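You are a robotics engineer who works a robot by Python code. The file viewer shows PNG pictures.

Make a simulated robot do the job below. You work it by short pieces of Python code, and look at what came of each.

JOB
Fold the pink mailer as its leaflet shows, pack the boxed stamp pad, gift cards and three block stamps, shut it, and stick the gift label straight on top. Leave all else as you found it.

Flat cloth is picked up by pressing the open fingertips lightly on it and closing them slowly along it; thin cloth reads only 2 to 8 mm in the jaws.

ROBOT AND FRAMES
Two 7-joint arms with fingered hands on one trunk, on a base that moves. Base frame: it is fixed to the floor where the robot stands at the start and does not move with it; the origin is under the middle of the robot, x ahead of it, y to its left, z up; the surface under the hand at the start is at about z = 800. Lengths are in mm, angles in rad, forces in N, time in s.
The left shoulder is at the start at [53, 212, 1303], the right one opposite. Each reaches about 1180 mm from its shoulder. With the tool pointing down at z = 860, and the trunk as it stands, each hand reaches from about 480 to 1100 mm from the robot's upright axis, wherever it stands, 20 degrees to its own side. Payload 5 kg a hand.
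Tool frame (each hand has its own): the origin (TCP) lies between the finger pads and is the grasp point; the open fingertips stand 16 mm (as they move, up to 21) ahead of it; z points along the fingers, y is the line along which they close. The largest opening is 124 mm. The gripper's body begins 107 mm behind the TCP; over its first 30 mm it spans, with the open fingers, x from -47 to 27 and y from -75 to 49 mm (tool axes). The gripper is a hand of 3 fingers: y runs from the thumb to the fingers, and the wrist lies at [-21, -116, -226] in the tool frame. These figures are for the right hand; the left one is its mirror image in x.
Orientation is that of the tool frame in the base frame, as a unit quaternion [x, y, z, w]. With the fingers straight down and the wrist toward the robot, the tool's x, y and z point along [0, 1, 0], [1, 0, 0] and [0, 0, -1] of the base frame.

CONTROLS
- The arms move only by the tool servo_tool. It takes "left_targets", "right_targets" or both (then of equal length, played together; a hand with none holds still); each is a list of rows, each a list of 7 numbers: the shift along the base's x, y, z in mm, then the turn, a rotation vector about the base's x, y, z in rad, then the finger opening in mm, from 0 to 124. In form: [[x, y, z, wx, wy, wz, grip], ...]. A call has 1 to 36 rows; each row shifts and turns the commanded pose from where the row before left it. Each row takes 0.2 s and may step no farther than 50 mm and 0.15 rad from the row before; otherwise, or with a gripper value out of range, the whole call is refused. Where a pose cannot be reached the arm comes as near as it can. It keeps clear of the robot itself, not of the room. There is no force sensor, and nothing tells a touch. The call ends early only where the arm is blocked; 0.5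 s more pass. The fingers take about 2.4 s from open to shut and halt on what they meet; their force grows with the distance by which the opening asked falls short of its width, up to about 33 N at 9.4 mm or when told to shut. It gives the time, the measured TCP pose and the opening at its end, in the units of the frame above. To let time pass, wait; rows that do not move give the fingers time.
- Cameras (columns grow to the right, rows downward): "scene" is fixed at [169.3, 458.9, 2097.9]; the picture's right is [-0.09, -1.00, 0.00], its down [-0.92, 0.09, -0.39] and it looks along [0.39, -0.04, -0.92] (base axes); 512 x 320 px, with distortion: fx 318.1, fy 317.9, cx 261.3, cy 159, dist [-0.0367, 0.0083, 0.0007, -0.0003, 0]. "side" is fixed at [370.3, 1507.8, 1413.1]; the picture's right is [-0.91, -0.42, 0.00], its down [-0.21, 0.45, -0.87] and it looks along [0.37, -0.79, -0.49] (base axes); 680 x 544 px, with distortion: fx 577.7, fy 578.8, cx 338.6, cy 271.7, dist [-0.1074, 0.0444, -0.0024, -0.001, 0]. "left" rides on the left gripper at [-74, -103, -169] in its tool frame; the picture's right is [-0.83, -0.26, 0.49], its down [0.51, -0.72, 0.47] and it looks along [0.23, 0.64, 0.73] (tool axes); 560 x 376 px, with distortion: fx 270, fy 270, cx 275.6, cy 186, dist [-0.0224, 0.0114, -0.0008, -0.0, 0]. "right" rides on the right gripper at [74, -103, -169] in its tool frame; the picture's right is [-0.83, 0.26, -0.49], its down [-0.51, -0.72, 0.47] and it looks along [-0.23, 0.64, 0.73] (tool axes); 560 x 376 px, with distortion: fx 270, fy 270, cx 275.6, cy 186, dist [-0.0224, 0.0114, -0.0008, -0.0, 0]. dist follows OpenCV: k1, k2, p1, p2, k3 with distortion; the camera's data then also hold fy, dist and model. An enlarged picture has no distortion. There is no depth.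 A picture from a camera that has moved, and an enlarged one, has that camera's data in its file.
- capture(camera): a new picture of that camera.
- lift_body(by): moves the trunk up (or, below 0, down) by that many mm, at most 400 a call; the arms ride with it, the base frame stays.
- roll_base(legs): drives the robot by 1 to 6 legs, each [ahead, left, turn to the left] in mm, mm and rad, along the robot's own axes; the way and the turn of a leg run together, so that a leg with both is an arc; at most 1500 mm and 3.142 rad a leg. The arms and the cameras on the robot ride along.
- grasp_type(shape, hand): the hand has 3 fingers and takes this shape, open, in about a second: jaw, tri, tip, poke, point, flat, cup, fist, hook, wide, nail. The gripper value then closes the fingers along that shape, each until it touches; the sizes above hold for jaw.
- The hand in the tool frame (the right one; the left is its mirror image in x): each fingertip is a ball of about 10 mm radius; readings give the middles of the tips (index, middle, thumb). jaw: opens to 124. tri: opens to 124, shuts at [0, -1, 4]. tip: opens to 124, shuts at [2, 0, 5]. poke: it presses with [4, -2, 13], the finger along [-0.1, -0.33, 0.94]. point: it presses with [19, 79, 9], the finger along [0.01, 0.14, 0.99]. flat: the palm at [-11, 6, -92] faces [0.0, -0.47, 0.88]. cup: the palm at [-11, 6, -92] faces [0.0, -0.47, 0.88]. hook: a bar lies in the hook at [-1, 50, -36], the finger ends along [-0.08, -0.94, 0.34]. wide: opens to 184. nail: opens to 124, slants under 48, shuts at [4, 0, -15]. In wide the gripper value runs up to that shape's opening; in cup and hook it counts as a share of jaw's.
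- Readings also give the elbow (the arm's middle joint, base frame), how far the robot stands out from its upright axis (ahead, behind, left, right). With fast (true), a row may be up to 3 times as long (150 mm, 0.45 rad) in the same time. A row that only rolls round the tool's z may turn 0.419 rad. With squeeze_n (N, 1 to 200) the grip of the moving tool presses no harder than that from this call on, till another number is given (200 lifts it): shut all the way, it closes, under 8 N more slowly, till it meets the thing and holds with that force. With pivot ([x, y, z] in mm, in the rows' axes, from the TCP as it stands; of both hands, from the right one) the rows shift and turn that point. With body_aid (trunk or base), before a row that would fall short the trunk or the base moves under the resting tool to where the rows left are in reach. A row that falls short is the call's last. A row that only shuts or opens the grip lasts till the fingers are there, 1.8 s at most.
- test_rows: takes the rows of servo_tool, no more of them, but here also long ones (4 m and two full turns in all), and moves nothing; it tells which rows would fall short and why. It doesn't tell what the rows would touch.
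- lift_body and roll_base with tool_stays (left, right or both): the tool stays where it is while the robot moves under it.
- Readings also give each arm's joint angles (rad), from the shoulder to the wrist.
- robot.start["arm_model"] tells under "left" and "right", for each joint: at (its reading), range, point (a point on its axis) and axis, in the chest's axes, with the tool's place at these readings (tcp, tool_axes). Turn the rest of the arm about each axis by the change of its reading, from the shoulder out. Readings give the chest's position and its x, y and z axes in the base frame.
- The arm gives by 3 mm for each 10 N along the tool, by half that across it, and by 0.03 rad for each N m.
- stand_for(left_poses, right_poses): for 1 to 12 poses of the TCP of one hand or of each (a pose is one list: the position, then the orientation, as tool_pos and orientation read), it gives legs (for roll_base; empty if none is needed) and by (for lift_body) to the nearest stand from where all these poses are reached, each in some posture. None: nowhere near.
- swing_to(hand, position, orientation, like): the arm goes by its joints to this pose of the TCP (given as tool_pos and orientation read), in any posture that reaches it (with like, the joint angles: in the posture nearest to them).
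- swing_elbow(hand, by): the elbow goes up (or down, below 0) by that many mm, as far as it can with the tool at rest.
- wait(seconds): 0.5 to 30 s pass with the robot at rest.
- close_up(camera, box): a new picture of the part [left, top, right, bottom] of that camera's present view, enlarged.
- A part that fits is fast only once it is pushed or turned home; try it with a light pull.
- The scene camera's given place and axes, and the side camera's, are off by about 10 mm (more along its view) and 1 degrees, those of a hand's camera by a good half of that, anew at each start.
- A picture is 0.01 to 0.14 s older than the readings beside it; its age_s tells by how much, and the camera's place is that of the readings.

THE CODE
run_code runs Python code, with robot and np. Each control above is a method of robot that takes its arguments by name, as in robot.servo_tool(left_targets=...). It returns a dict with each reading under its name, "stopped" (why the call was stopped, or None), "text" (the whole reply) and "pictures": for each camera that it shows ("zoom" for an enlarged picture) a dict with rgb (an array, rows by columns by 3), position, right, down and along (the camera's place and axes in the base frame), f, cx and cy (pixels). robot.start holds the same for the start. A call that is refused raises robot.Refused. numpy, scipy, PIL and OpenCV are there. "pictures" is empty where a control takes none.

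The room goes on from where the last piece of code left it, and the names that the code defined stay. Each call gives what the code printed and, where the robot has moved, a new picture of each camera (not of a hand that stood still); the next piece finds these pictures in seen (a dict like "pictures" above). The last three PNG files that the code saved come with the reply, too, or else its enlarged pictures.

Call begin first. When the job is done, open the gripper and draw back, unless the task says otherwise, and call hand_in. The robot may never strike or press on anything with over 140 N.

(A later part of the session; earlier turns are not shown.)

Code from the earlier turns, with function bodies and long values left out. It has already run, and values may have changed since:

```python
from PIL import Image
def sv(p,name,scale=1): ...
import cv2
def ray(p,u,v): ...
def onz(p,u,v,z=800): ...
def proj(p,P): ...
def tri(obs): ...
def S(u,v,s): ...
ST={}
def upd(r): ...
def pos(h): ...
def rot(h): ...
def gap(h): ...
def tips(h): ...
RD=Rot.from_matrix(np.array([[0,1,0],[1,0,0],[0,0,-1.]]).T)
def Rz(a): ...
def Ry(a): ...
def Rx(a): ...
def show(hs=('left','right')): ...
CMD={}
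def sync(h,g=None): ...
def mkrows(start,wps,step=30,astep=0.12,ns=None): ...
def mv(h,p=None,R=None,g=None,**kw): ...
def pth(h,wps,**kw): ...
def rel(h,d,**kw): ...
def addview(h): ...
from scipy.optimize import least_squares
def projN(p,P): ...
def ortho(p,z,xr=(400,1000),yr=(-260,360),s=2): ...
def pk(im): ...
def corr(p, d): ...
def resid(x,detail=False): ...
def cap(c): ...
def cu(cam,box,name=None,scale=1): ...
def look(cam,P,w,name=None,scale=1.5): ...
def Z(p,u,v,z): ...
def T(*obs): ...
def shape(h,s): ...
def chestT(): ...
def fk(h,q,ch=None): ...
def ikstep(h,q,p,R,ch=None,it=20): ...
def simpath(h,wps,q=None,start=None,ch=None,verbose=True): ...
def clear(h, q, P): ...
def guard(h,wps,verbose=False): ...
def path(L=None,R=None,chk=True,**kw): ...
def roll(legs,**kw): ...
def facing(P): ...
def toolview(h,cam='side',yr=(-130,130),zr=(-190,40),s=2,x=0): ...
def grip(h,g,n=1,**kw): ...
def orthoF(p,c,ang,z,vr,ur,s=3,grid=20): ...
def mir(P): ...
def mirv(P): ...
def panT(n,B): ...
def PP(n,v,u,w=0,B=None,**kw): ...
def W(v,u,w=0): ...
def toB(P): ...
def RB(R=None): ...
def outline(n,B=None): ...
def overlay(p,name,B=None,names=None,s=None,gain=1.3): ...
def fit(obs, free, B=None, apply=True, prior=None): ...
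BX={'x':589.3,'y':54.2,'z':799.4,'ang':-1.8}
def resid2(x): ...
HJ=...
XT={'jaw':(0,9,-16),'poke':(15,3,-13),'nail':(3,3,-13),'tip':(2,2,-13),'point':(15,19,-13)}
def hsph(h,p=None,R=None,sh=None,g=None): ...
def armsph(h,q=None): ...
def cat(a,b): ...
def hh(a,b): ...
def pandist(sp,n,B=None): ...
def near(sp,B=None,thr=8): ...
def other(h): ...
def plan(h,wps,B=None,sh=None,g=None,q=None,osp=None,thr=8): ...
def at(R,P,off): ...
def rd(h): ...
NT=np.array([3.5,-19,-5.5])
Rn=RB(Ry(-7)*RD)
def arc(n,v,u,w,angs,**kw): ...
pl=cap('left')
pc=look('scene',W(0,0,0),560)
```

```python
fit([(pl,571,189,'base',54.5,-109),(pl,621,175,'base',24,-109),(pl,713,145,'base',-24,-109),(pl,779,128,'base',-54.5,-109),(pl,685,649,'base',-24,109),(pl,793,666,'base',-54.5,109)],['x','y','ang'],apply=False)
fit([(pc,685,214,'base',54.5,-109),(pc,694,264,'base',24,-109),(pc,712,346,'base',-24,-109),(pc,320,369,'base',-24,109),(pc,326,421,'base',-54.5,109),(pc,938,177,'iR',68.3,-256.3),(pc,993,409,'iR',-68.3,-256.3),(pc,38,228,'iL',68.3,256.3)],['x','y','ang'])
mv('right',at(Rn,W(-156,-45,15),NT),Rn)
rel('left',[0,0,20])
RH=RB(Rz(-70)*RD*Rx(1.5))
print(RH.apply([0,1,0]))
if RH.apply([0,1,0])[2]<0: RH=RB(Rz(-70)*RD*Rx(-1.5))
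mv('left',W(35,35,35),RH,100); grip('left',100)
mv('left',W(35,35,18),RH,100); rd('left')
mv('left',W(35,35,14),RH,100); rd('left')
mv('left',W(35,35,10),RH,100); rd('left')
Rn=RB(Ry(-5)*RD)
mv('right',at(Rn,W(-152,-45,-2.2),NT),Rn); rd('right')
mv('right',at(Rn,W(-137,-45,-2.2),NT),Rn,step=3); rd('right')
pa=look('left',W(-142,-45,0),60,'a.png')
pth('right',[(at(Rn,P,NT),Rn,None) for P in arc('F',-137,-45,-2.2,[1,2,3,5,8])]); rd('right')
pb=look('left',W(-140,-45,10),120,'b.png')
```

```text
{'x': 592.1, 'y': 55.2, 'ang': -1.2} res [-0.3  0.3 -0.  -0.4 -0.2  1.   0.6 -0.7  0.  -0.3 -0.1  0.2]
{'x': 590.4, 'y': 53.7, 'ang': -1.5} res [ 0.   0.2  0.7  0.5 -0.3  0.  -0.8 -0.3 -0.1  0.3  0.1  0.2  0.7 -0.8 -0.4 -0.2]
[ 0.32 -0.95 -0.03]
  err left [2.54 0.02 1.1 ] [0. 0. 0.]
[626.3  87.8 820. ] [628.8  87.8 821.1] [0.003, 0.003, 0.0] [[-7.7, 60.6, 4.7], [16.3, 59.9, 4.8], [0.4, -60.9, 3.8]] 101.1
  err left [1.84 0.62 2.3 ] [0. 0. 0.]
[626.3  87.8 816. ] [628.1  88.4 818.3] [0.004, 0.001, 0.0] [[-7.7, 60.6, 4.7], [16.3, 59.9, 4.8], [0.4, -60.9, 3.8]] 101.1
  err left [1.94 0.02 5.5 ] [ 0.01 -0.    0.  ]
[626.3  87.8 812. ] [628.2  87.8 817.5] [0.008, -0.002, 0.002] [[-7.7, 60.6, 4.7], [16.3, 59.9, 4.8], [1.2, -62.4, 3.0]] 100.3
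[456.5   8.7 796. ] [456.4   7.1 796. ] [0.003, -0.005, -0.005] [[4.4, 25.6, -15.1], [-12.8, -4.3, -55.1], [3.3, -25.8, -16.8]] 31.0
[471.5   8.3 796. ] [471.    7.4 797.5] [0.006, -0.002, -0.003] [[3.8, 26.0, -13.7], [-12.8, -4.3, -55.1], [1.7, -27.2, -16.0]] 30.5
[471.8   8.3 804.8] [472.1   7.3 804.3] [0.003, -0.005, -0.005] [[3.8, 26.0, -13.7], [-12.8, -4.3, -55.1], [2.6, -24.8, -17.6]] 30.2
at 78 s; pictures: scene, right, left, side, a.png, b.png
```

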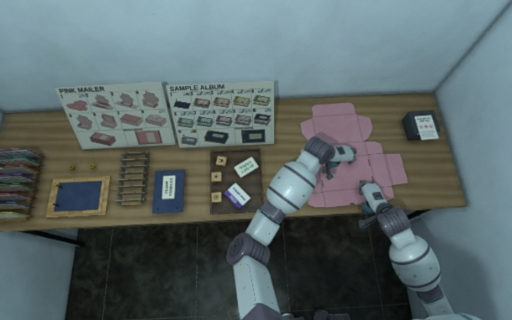

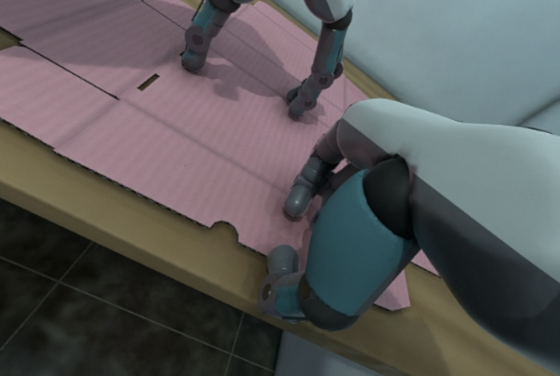

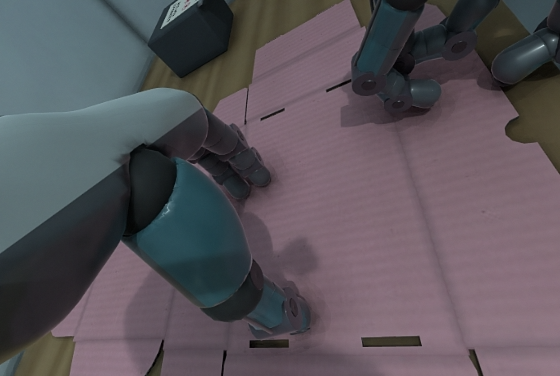

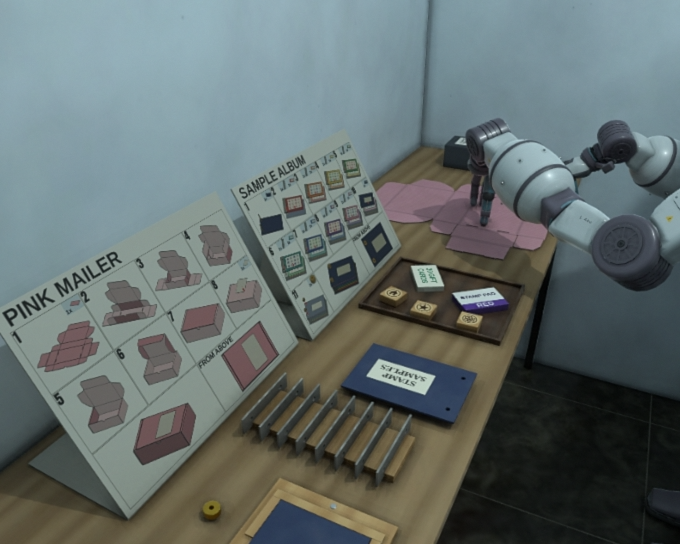

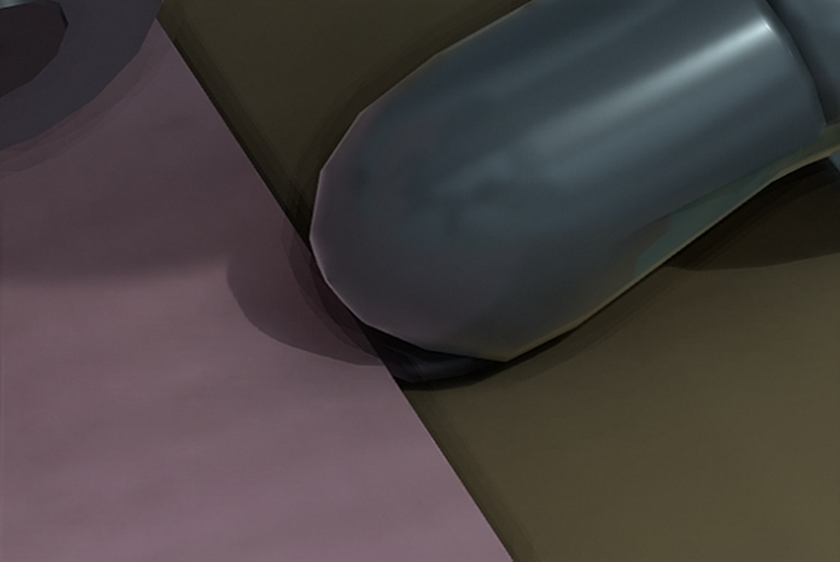

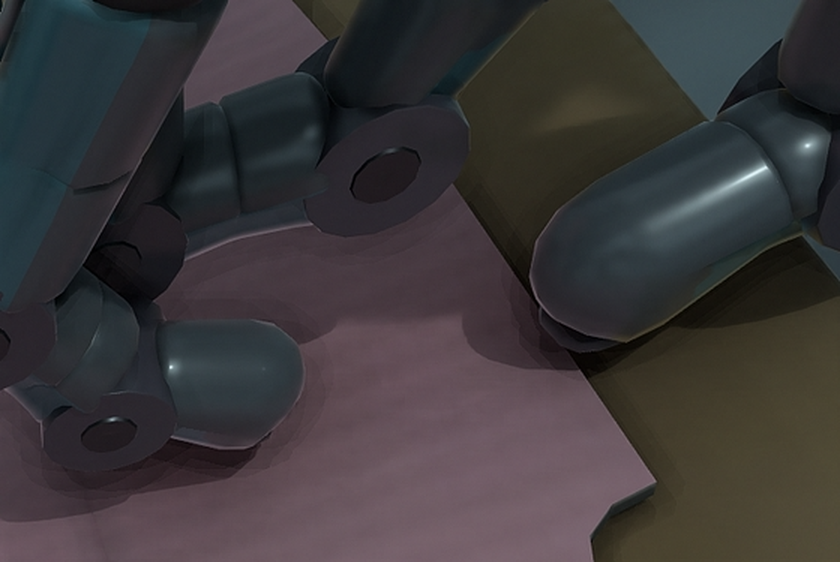

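```python
def pinkmask(p):
    im=cv2.GaussianBlur(np.asarray(p['rgb']).astype(np.float32),(0,0),0.8)
    return (im[...,0]+im[...,2]-2*im[...,1])/(im.sum(2)+20)
def slots(p,B=None,win=14):
    # find the slots as dark blobs near their expected place
    out=[]
    for v,u in((39.2,109),(-39.2,109),(39.2,-109),(-39.2,-109)):
        B_=B or BX; c=PP('base',v,u,B=B_)
        uv=projN(p,c[None])[0]; H,Wd=p['rgb'].shape[:2]
        if not(0<uv[0]<Wd and 0<uv[1]<H): continue
        s=4; im=orthoF(p,c[:2],B_['ang'],B_['z']-0.5,(-16-win,16+win),(-3-win,3+win),s,0).astype(np.float32)
        g=im.mean(2); Tm=np.ones((int(38*s),int(11*s)),np.float32); Tm[int(3.75*s):int(34.25*s),int(3.25*s):int(7.75*s)]=0
        cc=cv2.matchTemplate(g,Tm,cv2.TM_CCOEFF_NORMED); _,mx,_,loc=cv2.minMaxLoc(cc)
        if mx>0.75:
            dv=16+win-(loc[1]+(Tm.shape[0]-1)/2)/s; du=3+win-(loc[0]+(Tm.shape[1]-1)/2)/s
            out.append(((v,u),PP('base',v+dv,u+du,B=B_)[:2],round(mx,2)))
    return out
def locate(ps,apply=True,win=14):
    o=sum([slots(p,win=win) for p in ps],[])
    if len({a[0] for a in o})<2: print('slots',o); return False
    def f(x): return np.concatenate([PP('base',*a[0],x=x[0],y=x[1],ang=x[2])[:2]-a[1] for a in o])
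    s=least_squares(f,[BX['x'],BX['y'],BX['ang']]); print('box',s.x,'n',len(o),'res',np.round(s.fun,1))
    if apply: BX.update(x=float(s.x[0]),y=float(s.x[1]),ang=float(s.x[2]))
    return True
pc=look('scene',W(0,0,0),560); pl=cap('left'); pr=cap('right')
locate([pc,pl,pr]); locate([pc,pl,pr]); overlay(pc,'c.png',s=2)
```

```text
box [594.82  53.64  -0.11] n 7 res [ 1.5  0.7  0.5  0.4  2.   1.  -0.6 -1.6 -0.6 -1.  -2.  -0.  -0.8  0.7]
box [594.85  53.59  -0.07] n 7 res [ 1.3  0.5  0.5  0.4  2.   0.8 -0.7 -1.4 -0.4 -1.  -2.  -0.1 -0.7  0.8]
at 78 s; pictures: c.png
```

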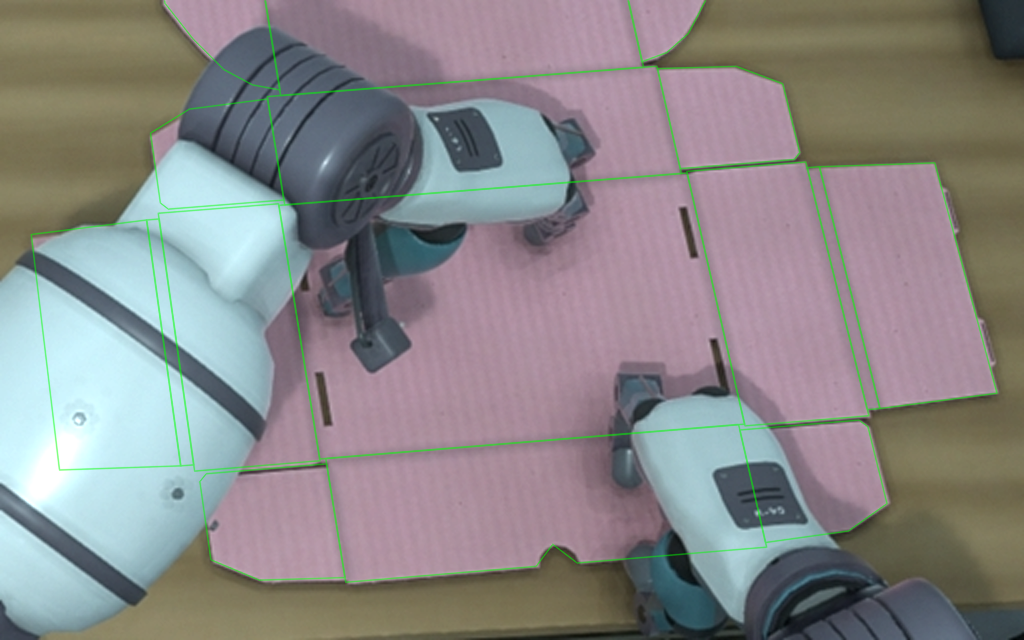

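```python
mv('right',at(Rn,W(-156,-35,15),NT),Rn)
rel('left',[0,0,12])
RH=RB(Rz(-70)*RD*Rx(-0.2)); print(RH.apply([0,1,0]))
mv('left',W(25,25,22),RH,100)
mv('left',W(25,25,11),RH,100); rd('left')
Rn=RB(Ry(-4)*RD)
mv('right',at(Rn,W(-152,-35,-2.5),NT),Rn); rd('right')
mv('right',at(Rn,W(-137,-35,-2.5),NT),Rn,step=3); rd('right'); rd('left')
pa=look('left',W(-142,-35,0),60,'a.png')
pth('right',[(at(Rn,P,NT),Rn,None) for P in arc('F',-137,-35,-2.5,[1,2,3,5,8])]); rd('right')
pb=look('left',W(-140,-35,10),120,'b.png')
pc=look('scene',W(0,0,0),560); locate([pc])
```

```text
[ 0.34 -0.94  0.  ]
  err left [-0.78  0.04  4.8 ] [-0.01 -0.   -0.  ]
[619.9  78.6 813. ] [619.1  78.6 817.8] [-0.006, -0.004, -0.0] [[-7.7, 60.6, 4.7], [17.0, 59.9, 4.1], [-0.3, -60.5, 4.3]] 102.2
[462.1  15.2 795.3] [462.9  13.7 796.7] [0.003, -0.004, -0.0] [[4.7, 25.4, -15.1], [-12.8, -4.3, -55.1], [3.2, -25.1, -16.1]] 29.9
  err right [-1.24 -0.93  2.36] [ 0.   -0.01  0.  ]
[477.1  15.2 795.3] [475.9  14.3 797.7] [0.004, -0.005, 0.003] [[4.3, 24.7, -14.6], [-12.8, -4.3, -55.1], [3.3, -27.3, -16.0]] 30.4
[619.9  78.6 813. ] [619.8  78.6 818.4] [-0.002, -0.006, -0.0] [[-8.0, 57.3, 4.5], [15.8, 58.4, 4.0], [0.1, -58.3, 3.9]] 97.5
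[477.4  15.2 804.1] [479.3  14.5 802.9] [0.003, -0.004, -0.0] [[4.3, 25.9, -14.4], [-12.8, -4.3, -55.1], [2.9, -23.5, -17.9]] 30.6
box [598.1   53.15   0.78] n 3 res [ 0.  -0.2 -0.   0.  -0.   0.1]
at 85 s; pictures: scene, right, left, side, a.png, b.png
```

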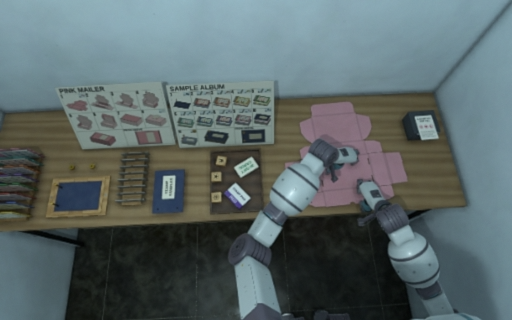

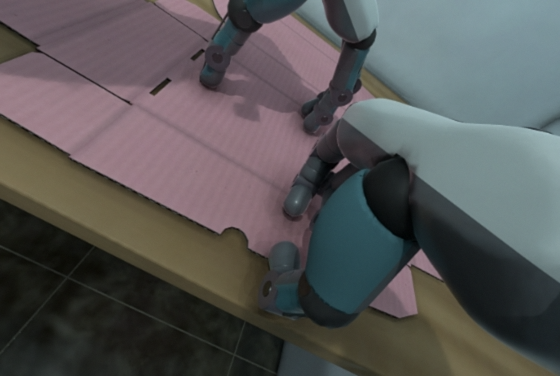

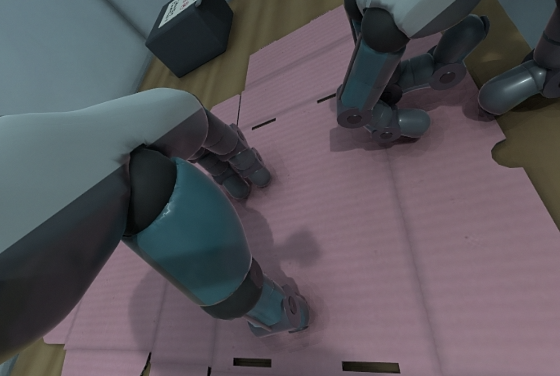

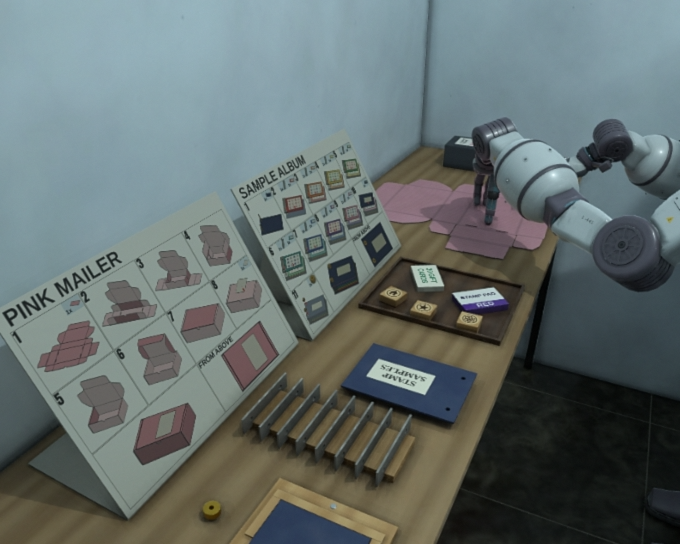

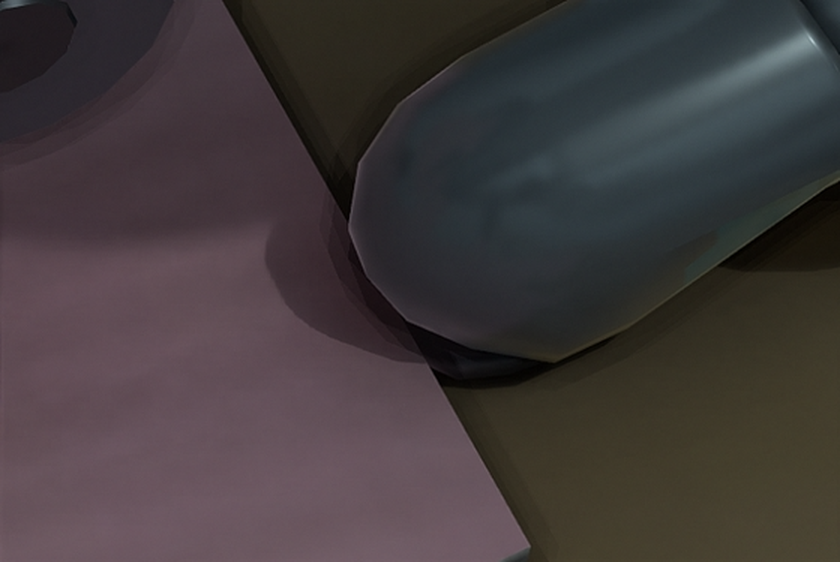

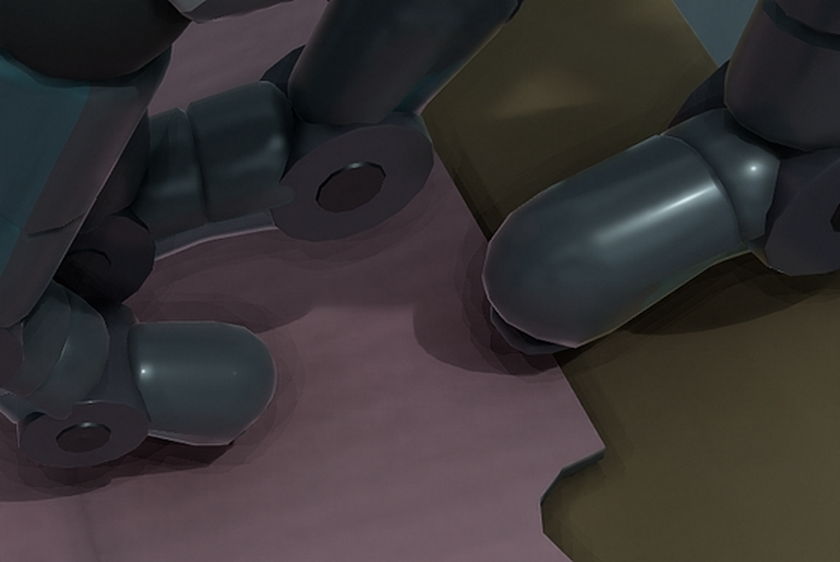

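```python
mv('right',[470,-120,930],RD)
rel('left',[0,0,40])
shape('left','tip'); grip('left',124); print(ST['left_fingertips'])
pc=look('scene',[430,60,800],800)
Image.fromarray(orthoF(pc,(0,0),0,800,(340,560),(-320,440),1.6)).save('a.png')
ps_=cap('side'); print(onz(ps_,679,388,0),onz(ps_,679,540,0))
RH=RB(Rz(-85)*RD)
plan('left',[(W(10,0,40),RH,124),(W(10,0,12),RH,124),(W(-120,0,12),RH,124)])
```

```text
err right [ 2.2 -1.3 -2.5] [-0. -0.  0.]
left tip 114.1 [[-0.2, 71.1, 2.4], [13.6, -4.0, -51.3], [0.0, -73.8, 1.6]]
[[-0.2, 71.1, 2.4], [13.3, -3.3, -56.0], [0.0, -73.8, 1.6]]
[-102.27 -502.59    0.  ] [-79.19 219.26   0.  ]
0 [608.  53. 842.] q [ 1.1  0.1 -0.8  1.4  1.  -1.3 -0.7] e 0 clr 118 hh (130, 'index0', 'index0') {}
1 [608.  53. 814.] q [ 1.1  0.1 -0.8  1.4  1.  -1.3 -0.7] e 0 clr 116 hh (140, 'index0', 'index0') {'base': (-1.5, 'index2'), 'table': (0.5, 'index2')}
2 [478.  52. 814.] q [ 0.9  0.2 -0.9  1.7  0.9 -1.3 -0.5] e 0 clr 109 hh (112, 'mid0', 'index1') {'F': (-1.5, 'index2'), 'table': (0.5, 'index2')}
at 89 s; pictures: scene, right, left, side, a.png
```

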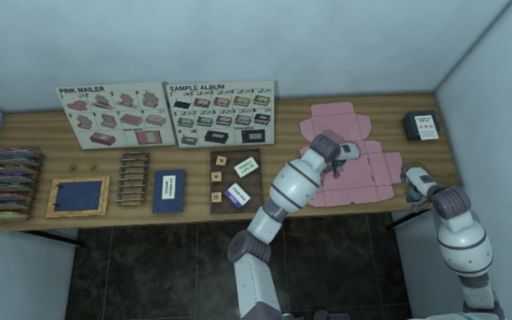

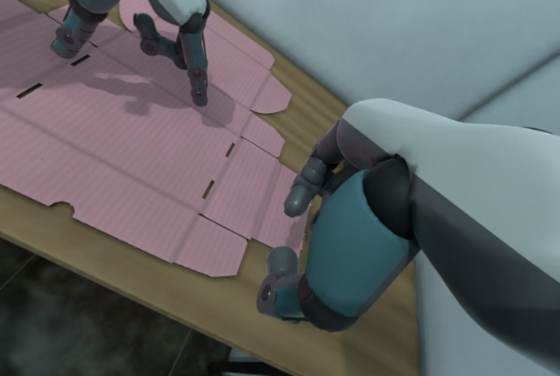

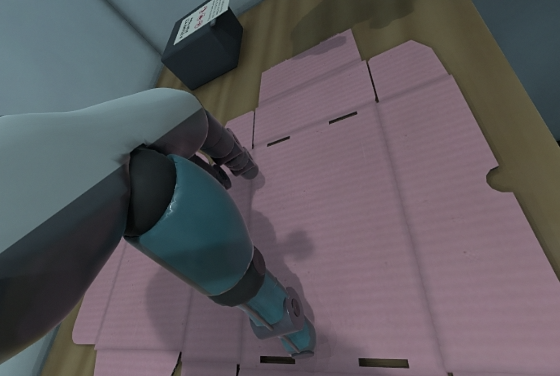

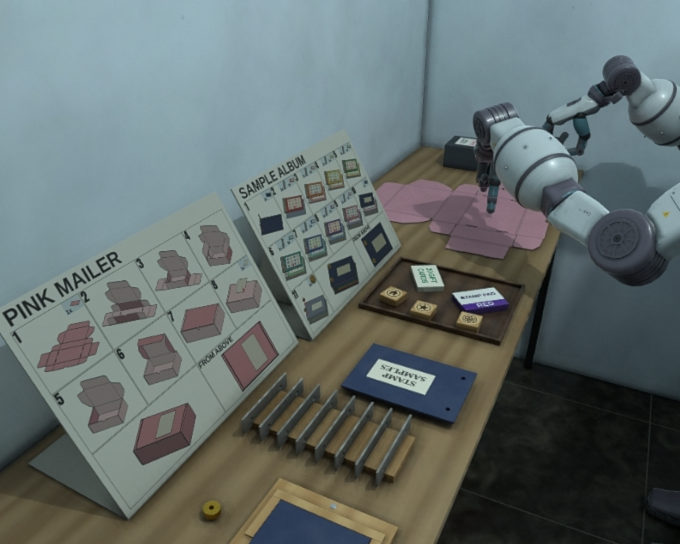

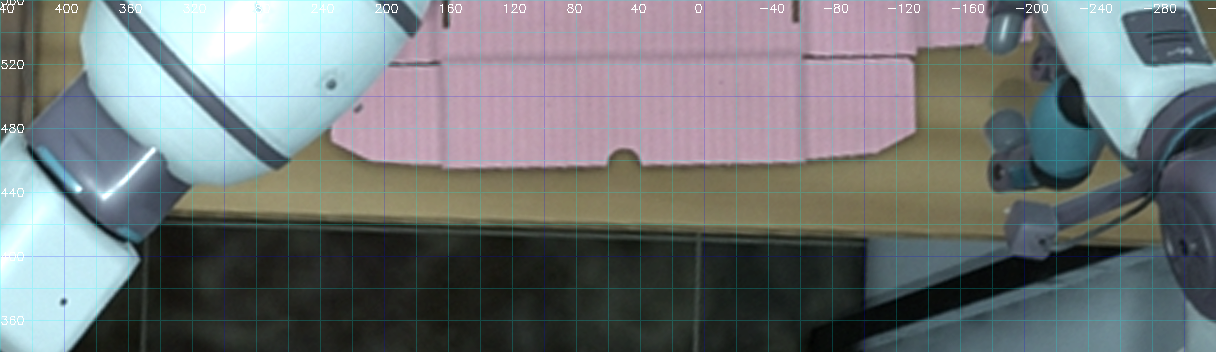

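```python
lib7=r'''
def clear(h,q,P):
    pts=[(P[3],88)]+[(P[3]+(P[5]-P[3])*f,r) for f,r in((0.3,60),(0.5,78),(0.7,70),(0.85,60),(1.0,66))]+[((P[1]+P[3])/2,70)]
    c={'wall':min(p[1]-r+428+0.031*(p[0]-290) for p,r in pts),'back':min(985-p[0]-r for p,r in pts),
       'table':min(np.hypot(max(420+0.031*p[1]-p[0],0),max(p[2]-800,0))-r for p,r in pts)}
    return c
def edge_v(u=0):
    P=W(0,u); return (420.5+0.031*P[1]-P[0])
'''
open('lib7.py','w').write(lib7); exec(lib7)
roll([[-130,40,0]]); show()
RH=RB(Rz(-80)*RD)
plan('left',[(W(15,0,40),RH,124),(W(15,0,12),RH,124),(W(-120,45,12),RH,124)])
mv('left',W(15,0,40),RH,124); mv('left',W(15,0,16),RH,124); rd('left')
for w in(13,11,9): mv('left',W(15,0,w),RH,124); rd('left')
```

```text
STOPPED: stopped in leg 1: the robot was blocked (the scanner: something stands in the base's way); the commanded pose is now the measured one
left p [563.1  94.5 851.6] y [ 0.34 -0.94  0.  ] z [ 0. -0. -1.] gap 114.2 tip elb [231.5 502.6 965.1] q [ 1.09  0.17 -0.78  1.49  0.89 -1.3  -0.42]
right p [ 415.7 -105.   927.8] y [1. 0. 0.] z [ 0. -0. -1.] gap 29.2 nail elb [ -52.6 -265.2  924. ] q [ 0.39  0.65  0.06  2.27  0.55 -1.57  0.36]
t 95.5 out [767.0, 260.0, 357.0, 593.0] base [-155.1, 235.7, 0.001] chest [-120.0, 236.0, 1311.1]
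0 [613.  53. 842.] q [ 1.2  0.  -0.8  1.2  1.  -1.3 -0.7] e 0 clr 157 hh (156, 'index0', 'index0') {}
1 [613.  53. 814.] q [ 1.2  0.  -0.8  1.2  1.  -1.2 -0.7] e 0 clr 139 hh (164, 'palm', 'index0') {'base': (-1.5, 'index2'), 'table': (0.5, 'index2')}
2 [477.  97. 814.] q [ 1.   0.2 -0.8  1.6  0.9 -1.3 -0.5] e 0 clr 132 hh (143, 'index0', 'index1') {'F': (-1.5, 'index2'), 'eFL': (-0.5, 'thumb2'), 'table': (0.5, 'index2')}
[613.1  53.4 818. ] [614.3  54.9 819.3] [0.0, 0.0, -0.002] [[-0.2, 71.1, 2.4], [13.3, -3.3, -56.0], [0.0, -73.8, 1.6]] 114.2
[613.1  53.4 815. ] [613.4  54.4 816.3] [0.0, 0.0, -0.002] [[-0.2, 71.1, 2.4], [13.3, -3.3, -56.0], [0.0, -73.8, 1.6]] 114.2
[613.1  53.4 813. ] [612.5  54.9 814.7] [0.0, 0.0, -0.002] [[-0.2, 71.1, 2.4], [13.3, -3.3, -56.0], [0.0, -73.8, 1.6]] 114.3
  err left [ 0.6  -0.46  3.5 ] [ 0.  0. -0.]
[613.1  53.4 811. ] [613.7  52.9 814.5] [0.0, 0.0, -0.002] [[-0.2, 71.1, 2.4], [13.3, -3.3, -56.0], [0.0, -73.8, 1.6]] 111.9
at 99 s; pictures: scene, right, left, side
```

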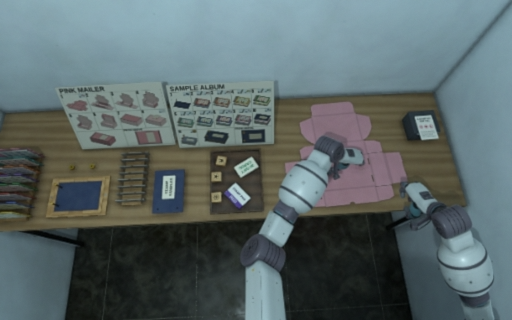

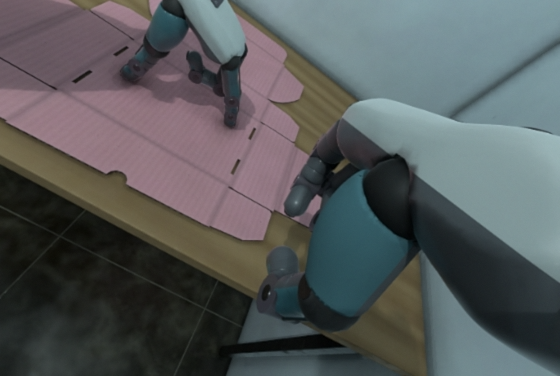

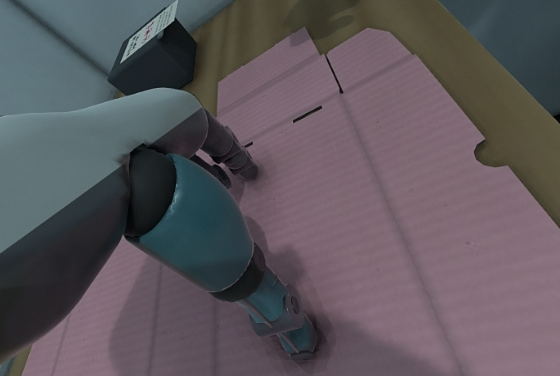

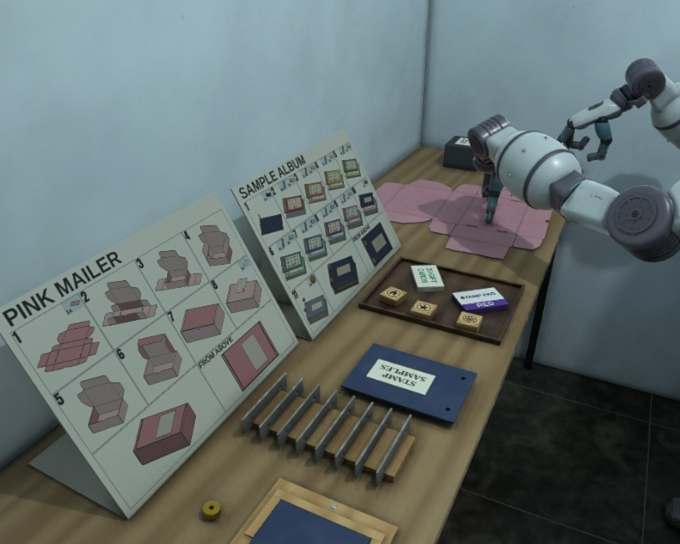

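```python
lib7=lib7.replace("'back':min(985-p[0]-r for p,r in pts),","'back':min(985-p[0]-r for p,r in pts),'rear':min(p[0]-r+410 for p,r in pts),")
open('lib7.py','w').write(lib7); exec(lib7)
def drag(h,x,y,ang,step=8,frac=1):
    Rr=Rz((ang-BX['ang'])*frac); c0=np.array([BX['x'],BX['y'],0]); c1=c0+(np.array([x,y,0])-c0)*frac
    mv(h,c1+Rr.apply(CMD[h][0]-c0),Rr*CMD[h][1],step=step,astep=0.03)
    BX.update(x=float(c1[0]),y=float(c1[1]),ang=BX['ang']+(ang-BX['ang'])*frac)
mv('right',[420,-110,960],RD)
mv('left',W(15,0,10))
drag('left',459,100,-1.8,frac=0.15)
pc=look('scene',W(0,0,0),560); locate([pc],win=25); rd('left')
```

```text
err left [-0.7   0.14  3.6 ] [-0.01 -0.   -0.  ]
  err left [2.67 1.02 4.5 ] [-0.02 -0.    0.  ]
box [596.08  54.43   0.76] n 2 res [ 0.1  0.  -0.1 -0. ]
[592.2  60.3 812. ] [594.9  61.3 816.5] [-0.016, -0.003, 0.005] [[0.0, 59.5, 5.8], [13.3, -3.3, -56.0], [-0.9, -69.8, 1.8]] 105.1
at 104 s; pictures: scene, right, left, side, 181_zoom.png
```

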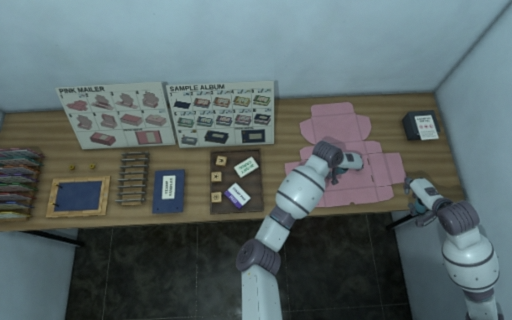

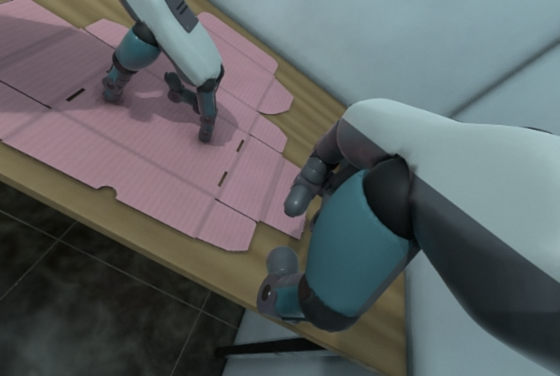

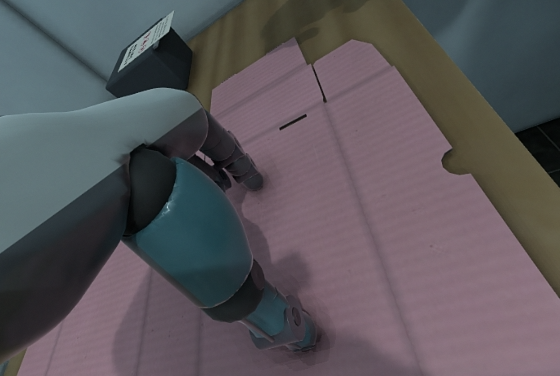

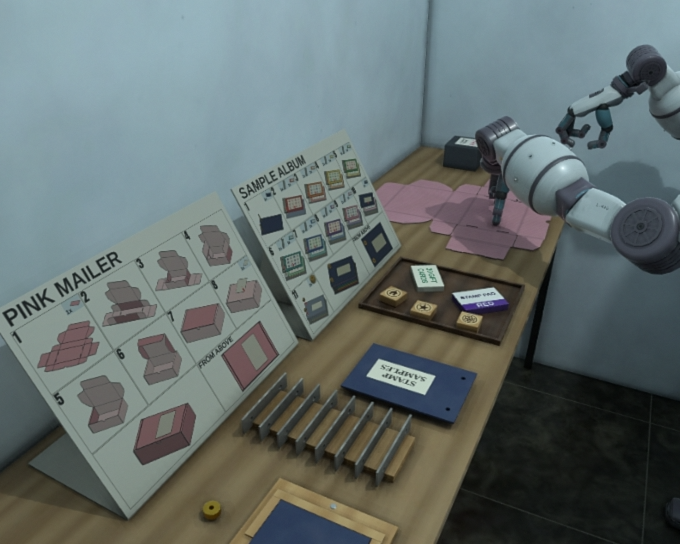

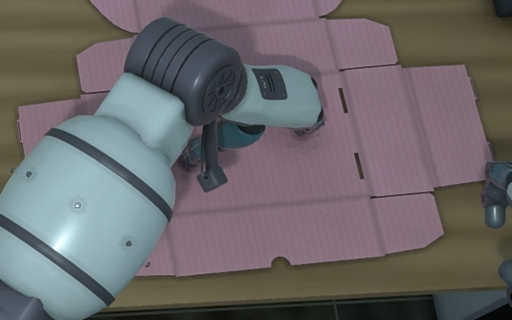

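```python
rel('left',[0,0,30]); rd('left'); grip('left',124,3); rd('left')
Pt=np.array([560,420,1020.])
mv('left',CMD['left'][0]+[0,0,100])
mv('left',Pt,facing(Pt-[0,0,-60]))
ims=[toolview('left')]
shape('left','point');ims.append(toolview('left'))
shape('left','wide');grip('left',150);ims.append(toolview('left'))
shape('left','hook');ims.append(toolview('left'))
Image.fromarray(np.vstack([np.hstack(ims[:2]),np.hstack(ims[2:4])])).save('a.png')
```

```text
[592.2  60.3 842. ] [592.6  62.  841.8] [-0.002, -0.0, 0.001] [[-1.1, 68.9, 3.9], [13.3, -3.3, -56.0], [0.3, -72.5, 1.1]] 115.6
[592.2  60.3 842. ] [593.   61.8 842.1] [-0.002, -0.0, 0.001] [[0.4, 69.6, 4.5], [13.3, -3.3, -56.0], [-0.1, -72.9, 1.6]] 115.9
  err left [3.4 1.5 0.1] [-0.01  0.   -0.  ]
tip 116.0 [[0.4, 69.6, 4.5], [13.3, -3.3, -56.0], [-0.1, -72.9, 1.6]]
left point 0.0 [[-18.4, 77.5, 2.4], [12.7, -8.9, -63.3], [-23.9, 39.1, -32.7]]
point 0.0 [[-18.4, 77.5, 2.4], [12.7, -8.9, -63.3], [-23.9, 39.1, -32.7]]
left wide 153.0 [[-8.8, 100.9, -19.8], [15.0, 99.0, -16.4], [-5.2, -98.7, -15.2]]
wide 149.7 [[-7.6, 82.5, -4.4], [16.4, 85.0, -3.1], [0.0, -84.9, -4.8]]
left hook 39.8 [[-11.4, 44.6, -17.4], [14.5, 50.5, -9.6], [-63.3, 59.6, -52.2]]
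hook 39.8 [[-11.4, 44.6, -17.4], [14.5, 50.5, -9.6], [-63.3, 59.6, -52.2]]
at 119 s; pictures: scene, left, side, a.png
```

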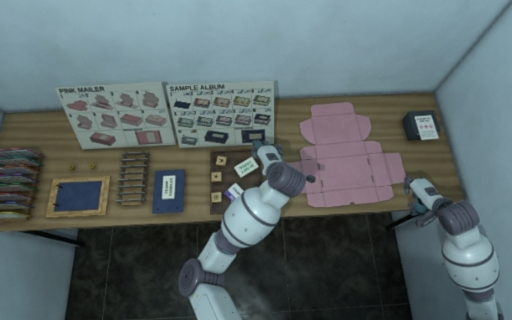

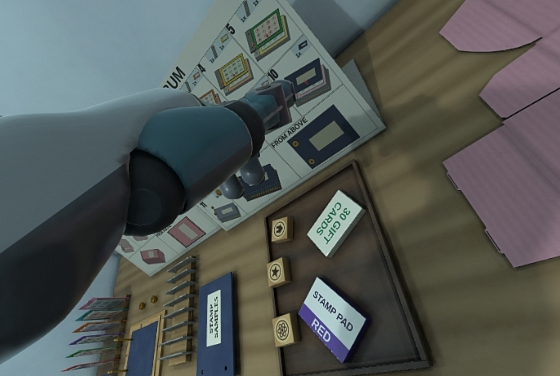

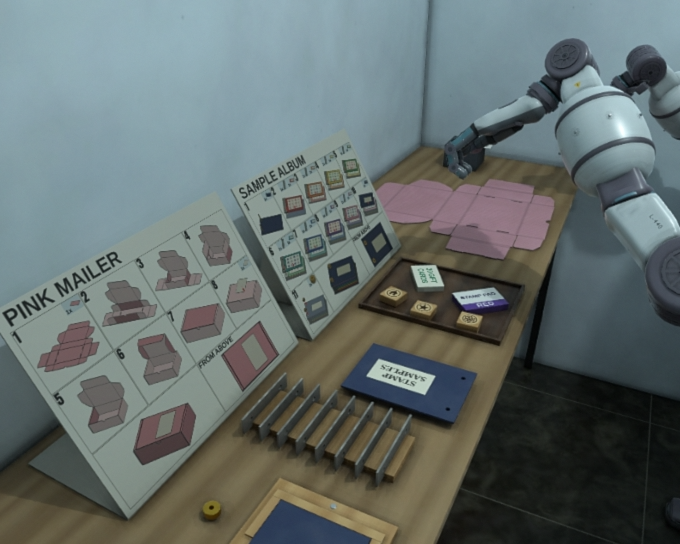

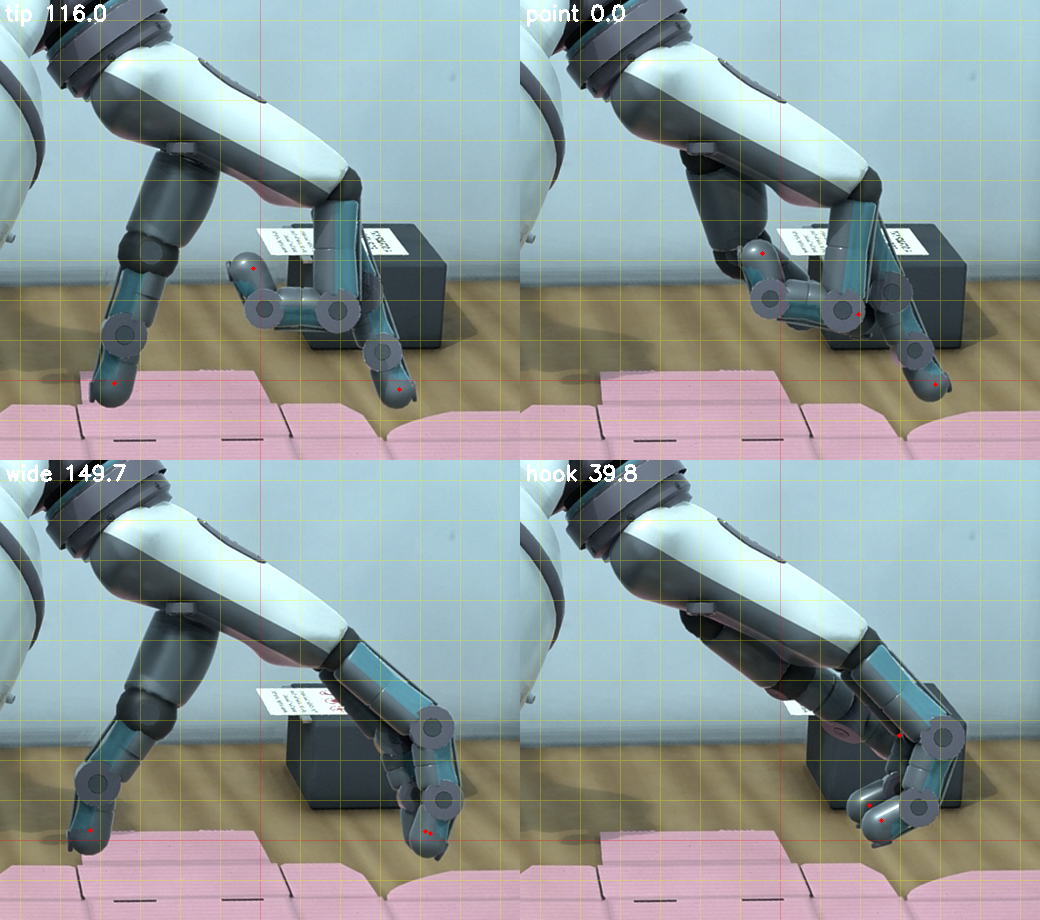

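```python
HJ['point']={0:[(-20,-61),(15,-38),(39,-33),(56,-46),(68,-17),(77.5,2.4),(41,-36),(5,-42),(-9,-63)]}; XT['point']=(24,18.5,-13)
shape('left','point'); shape('right','point')
PT={'left':np.array([-18.4,77.5,2.4]),'right':np.array([18.6,78.5,0.5])}
RL=RB(Rz(-40)*RD); RR=RB(Rz(10)*RD)
wl=[(at(RL,W(20,85,80),PT['left']),RL),(at(RL,W(20,85,14),PT['left']),RL)]
wr=[(at(RR,W(20,-85,80),PT['right']),RR),(at(RR,W(20,-85,14),PT['right']),RR)]
path(L=wl[:1]); plan('right',wr+[(wr[1][0]+[-140,45,0],RR)]); path(R=wr[:1]); plan('left',wl+[(wl[1][0]+[-140,45,0],RL)])
path(L=wl[1:],R=wr[1:]); rd('left'); rd('right'); print(tips('left')[0],tips('right')[0])
for k in range(3):
    path(L=[(CMD['left'][0]+[0,0,-2],None)],R=[(CMD['right'][0]+[0,0,-2],None)]); print(tips('left')[0],tips('right')[0],pos('left')-CMD['left'][0],pos('right')-CMD['right'][0])
def drag2(x,y,ang,step=8,frac=1):
    Rr=Rz((ang-BX['ang'])*frac); c0=np.array([BX['x'],BX['y'],0]); c1=c0+(np.array([x,y,0])-c0)*frac
    w={h:[(c1+Rr.apply(CMD[h][0]-c0),Rr*CMD[h][1])] for h in('left','right')}
    path(L=w['left'],R=w['right'],step=step,astep=0.03)
    BX.update(x=float(c1[0]),y=float(c1[1]),ang=BX['ang']+(ang-BX['ang'])*frac)
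drag2(459,100,-1.8,frac=0.12); print(BX)
pc=look('scene',W(0,0,0),560); locate([pc,cap('left'),cap('right')],win=25); rd('left'); rd('right'); overlay(pc,'a.png');
```

```text
left point 0.1 [[-18.9, 80.9, -2.3], [14.4, -9.2, -67.4], [-22.6, 40.8, -33.0]]
right point 0.0 [[18.1, 79.7, -0.8], [-14.3, -8.7, -64.8], [24.4, 40.0, -32.8]]
0 [544. -63. 882.] q [ 0.7  0.6 -0.2  1.9  0.6 -1.4  0.2] e 0 clr 102 hh (153, 'index2', 'index2') {}
1 [544. -63. 816.] q [ 0.6  0.6 -0.2  1.9  0.5 -1.3  0.1] e 0 clr 112 hh (158, 'index1', 'index2') {'base': (2.6, 'index2'), 'table': (4.6, 'index2')}
2 [404. -18. 816.] q [ 0.3  0.6 -0.1  2.2  0.4 -1.3  0.3] e 0 clr 97 hh (181, 'index2', 'index2') {'F': (2.6, 'index2'), 'table': (4.6, 'index2')}
0 [567. 203. 884.] q [ 1.   0.3 -0.7  1.8  0.6 -1.4  0.1] e 0 clr 170 hh (151, 'index2', 'index2') {}
1 [567. 203. 818.] q [ 0.9  0.3 -0.7  1.7  0.6 -1.2  0.1] e 0 clr 137 hh (161, 'index1', 'index2') {'base': (4.5, 'index2'), 'table': (6.5, 'index2')}
2 [427. 248. 818.] q [ 0.7  0.5 -0.7  2.1  0.5 -1.3  0.2] e 0 clr 191 hh (226, 'palm', 'cam') {'eFL': (4.5, 'index2'), 'table': (6.5, 'index2')}
[566.6 203.  818.4] [568.8 204.  818.6] [0.0, 0.0, 0.006] [[-19.3, 78.8, 0.1], [14.5, -8.6, -69.6], [-23.7, 36.7, -32.4]] 0.1
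[543.6 -63.2 816.5] [545.  -64.2 816.4] [0.003, -0.003, -0.005] [[19.1, 77.5, -0.4], [-13.4, -9.2, -69.0], [24.0, 37.1, -31.9]] 0.0
[617.98 139.48 818.5 ] [617.74 -31.35 817.09]
  err left [2.44 2.04 0.4 ] [0.   0.   0.01]
[618.18 140.48 816.7 ] [616.94 -30.55 816.29] [2.44 2.04 0.4 ] [ 0.64 -0.18  1.1 ]
[617.18 139.78 814.34] [616.89 -30.83 813.69] [1.44 1.34 0.2 ] [ 0.64 -0.58  0.5 ]
  err right [ 1.24 -2.38  1.  ] [ 0. -0. -0.]
[616.78 139.18 811.84] [617.49 -32.64 812.33] [ 1.04  0.74 -0.3 ] [ 1.24 -2.38  1.  ]
{'x': 579.6284802912149, 'y': 59.90021066581569, 'z': 802, 'ang': 0.45359803887755984}
box [596.11  55.13   0.69] n 3 res [-0.2  0.6  0.1 -0.9  0.1  0.3]
[550.9 208.6 812.4] [552.4 209.6 814. ] [0.001, -0.002, -0.001] [[-19.3, 78.8, 0.1], [14.5, -8.6, -69.6], [-23.7, 36.7, -32.4]] 0.1
[526.5 -57.5 810.5] [527.  -57.8 810.7] [0.002, -0.007, 0.0] [[19.1, 77.5, -0.4], [-13.4, -9.2, -69.0], [24.0, 37.1, -31.9]] 0.0
at 131 s; pictures: scene, right, left, side, a.png
```

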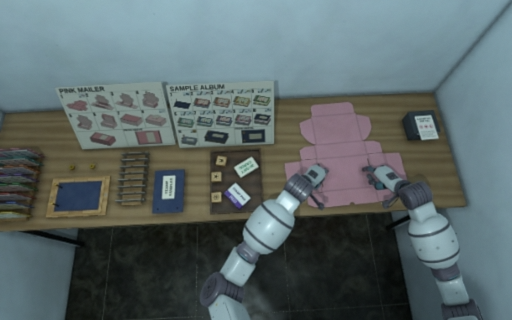

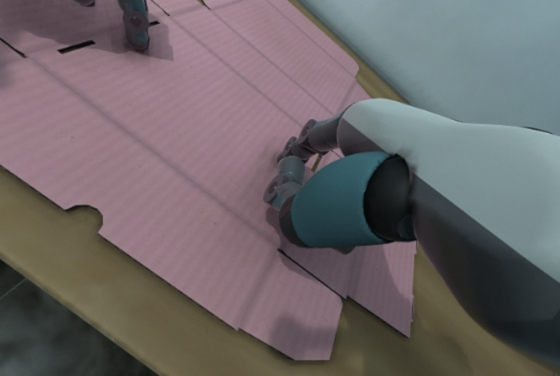

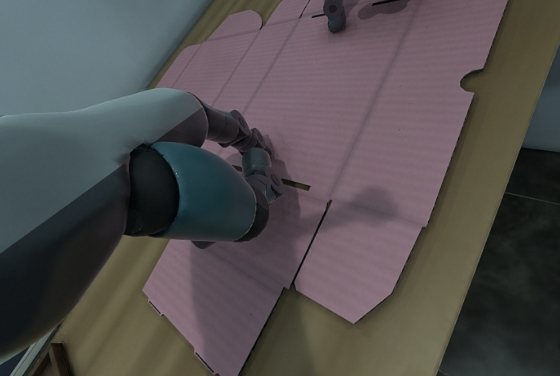

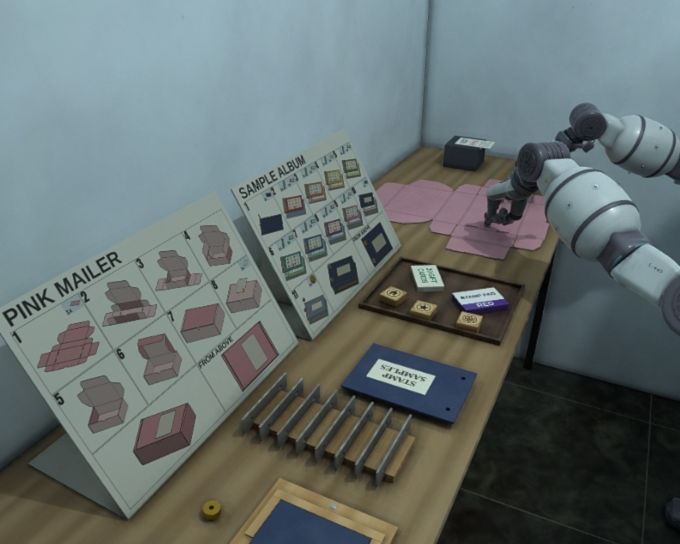

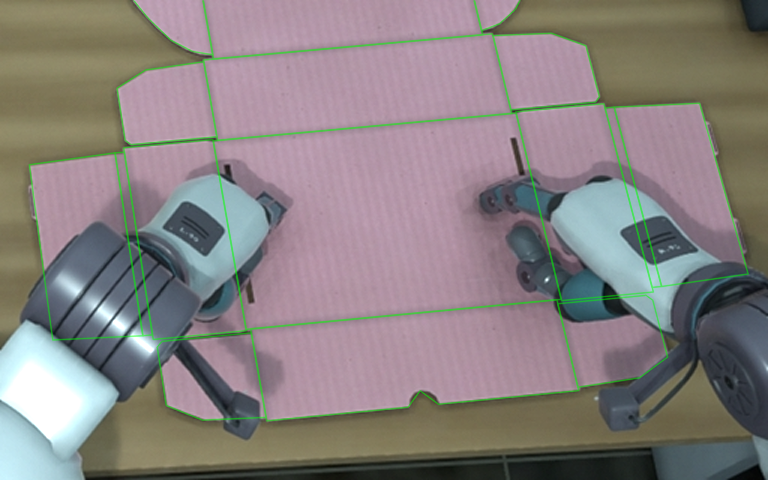

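```python
for k in range(2):
    path(L=[(CMD['left'][0]+[0,0,-1.5],None)],R=[(CMD['right'][0]+[0,0,-1.5],None)]); print(tips('left')[0],tips('right')[0],pos('left')-CMD['left'][0],pos('right')-CMD['right'][0])
drag2(459,100,-1.8,frac=0.12); print(BX)
pc=look('scene',W(0,0,0),560); locate([pc,cap('left'),cap('right')],win=25); rd('left'); rd('right'); overlay(pc,'a.png');
```

```text
[599.63 144.91 812.53] [599.78 -25.54 812.08] [0.29 1.41 1.7 ] [ 0.52 -0.83  1.9 ]
  err right [ 0.62 -0.83  3.1 ] [ 0.01 -0.01 -0.  ]
[599.93 144.51 810.43] [599.88 -25.54 812.  ] [0.59 1.01 1.1 ] [ 0.62 -0.83  3.1 ]
{'x': 579.655907316614, 'y': 60.51148521001309, 'z': 802, 'ang': 0.3922176373074483}
box [589.73  56.54   0.41] n 3 res [-0.1 -0.4  0.2 -0.2 -0.1  0.6]
[535.3 214.2 809.4] [536.  216.4 810.2] [-0.001, -0.003, 0.007] [[-18.0, 77.5, -0.3], [14.5, -8.6, -69.6], [-23.7, 36.7, -32.4]] 119.1
[509.4 -51.7 807.5] [510.6 -52.7 809.3] [0.004, -0.011, 0.003] [[18.4, 77.0, 0.1], [-13.4, -9.2, -69.0], [24.0, 37.1, -31.9]] 119.2
at 133 s; pictures: scene, right, left, side, a.png
```

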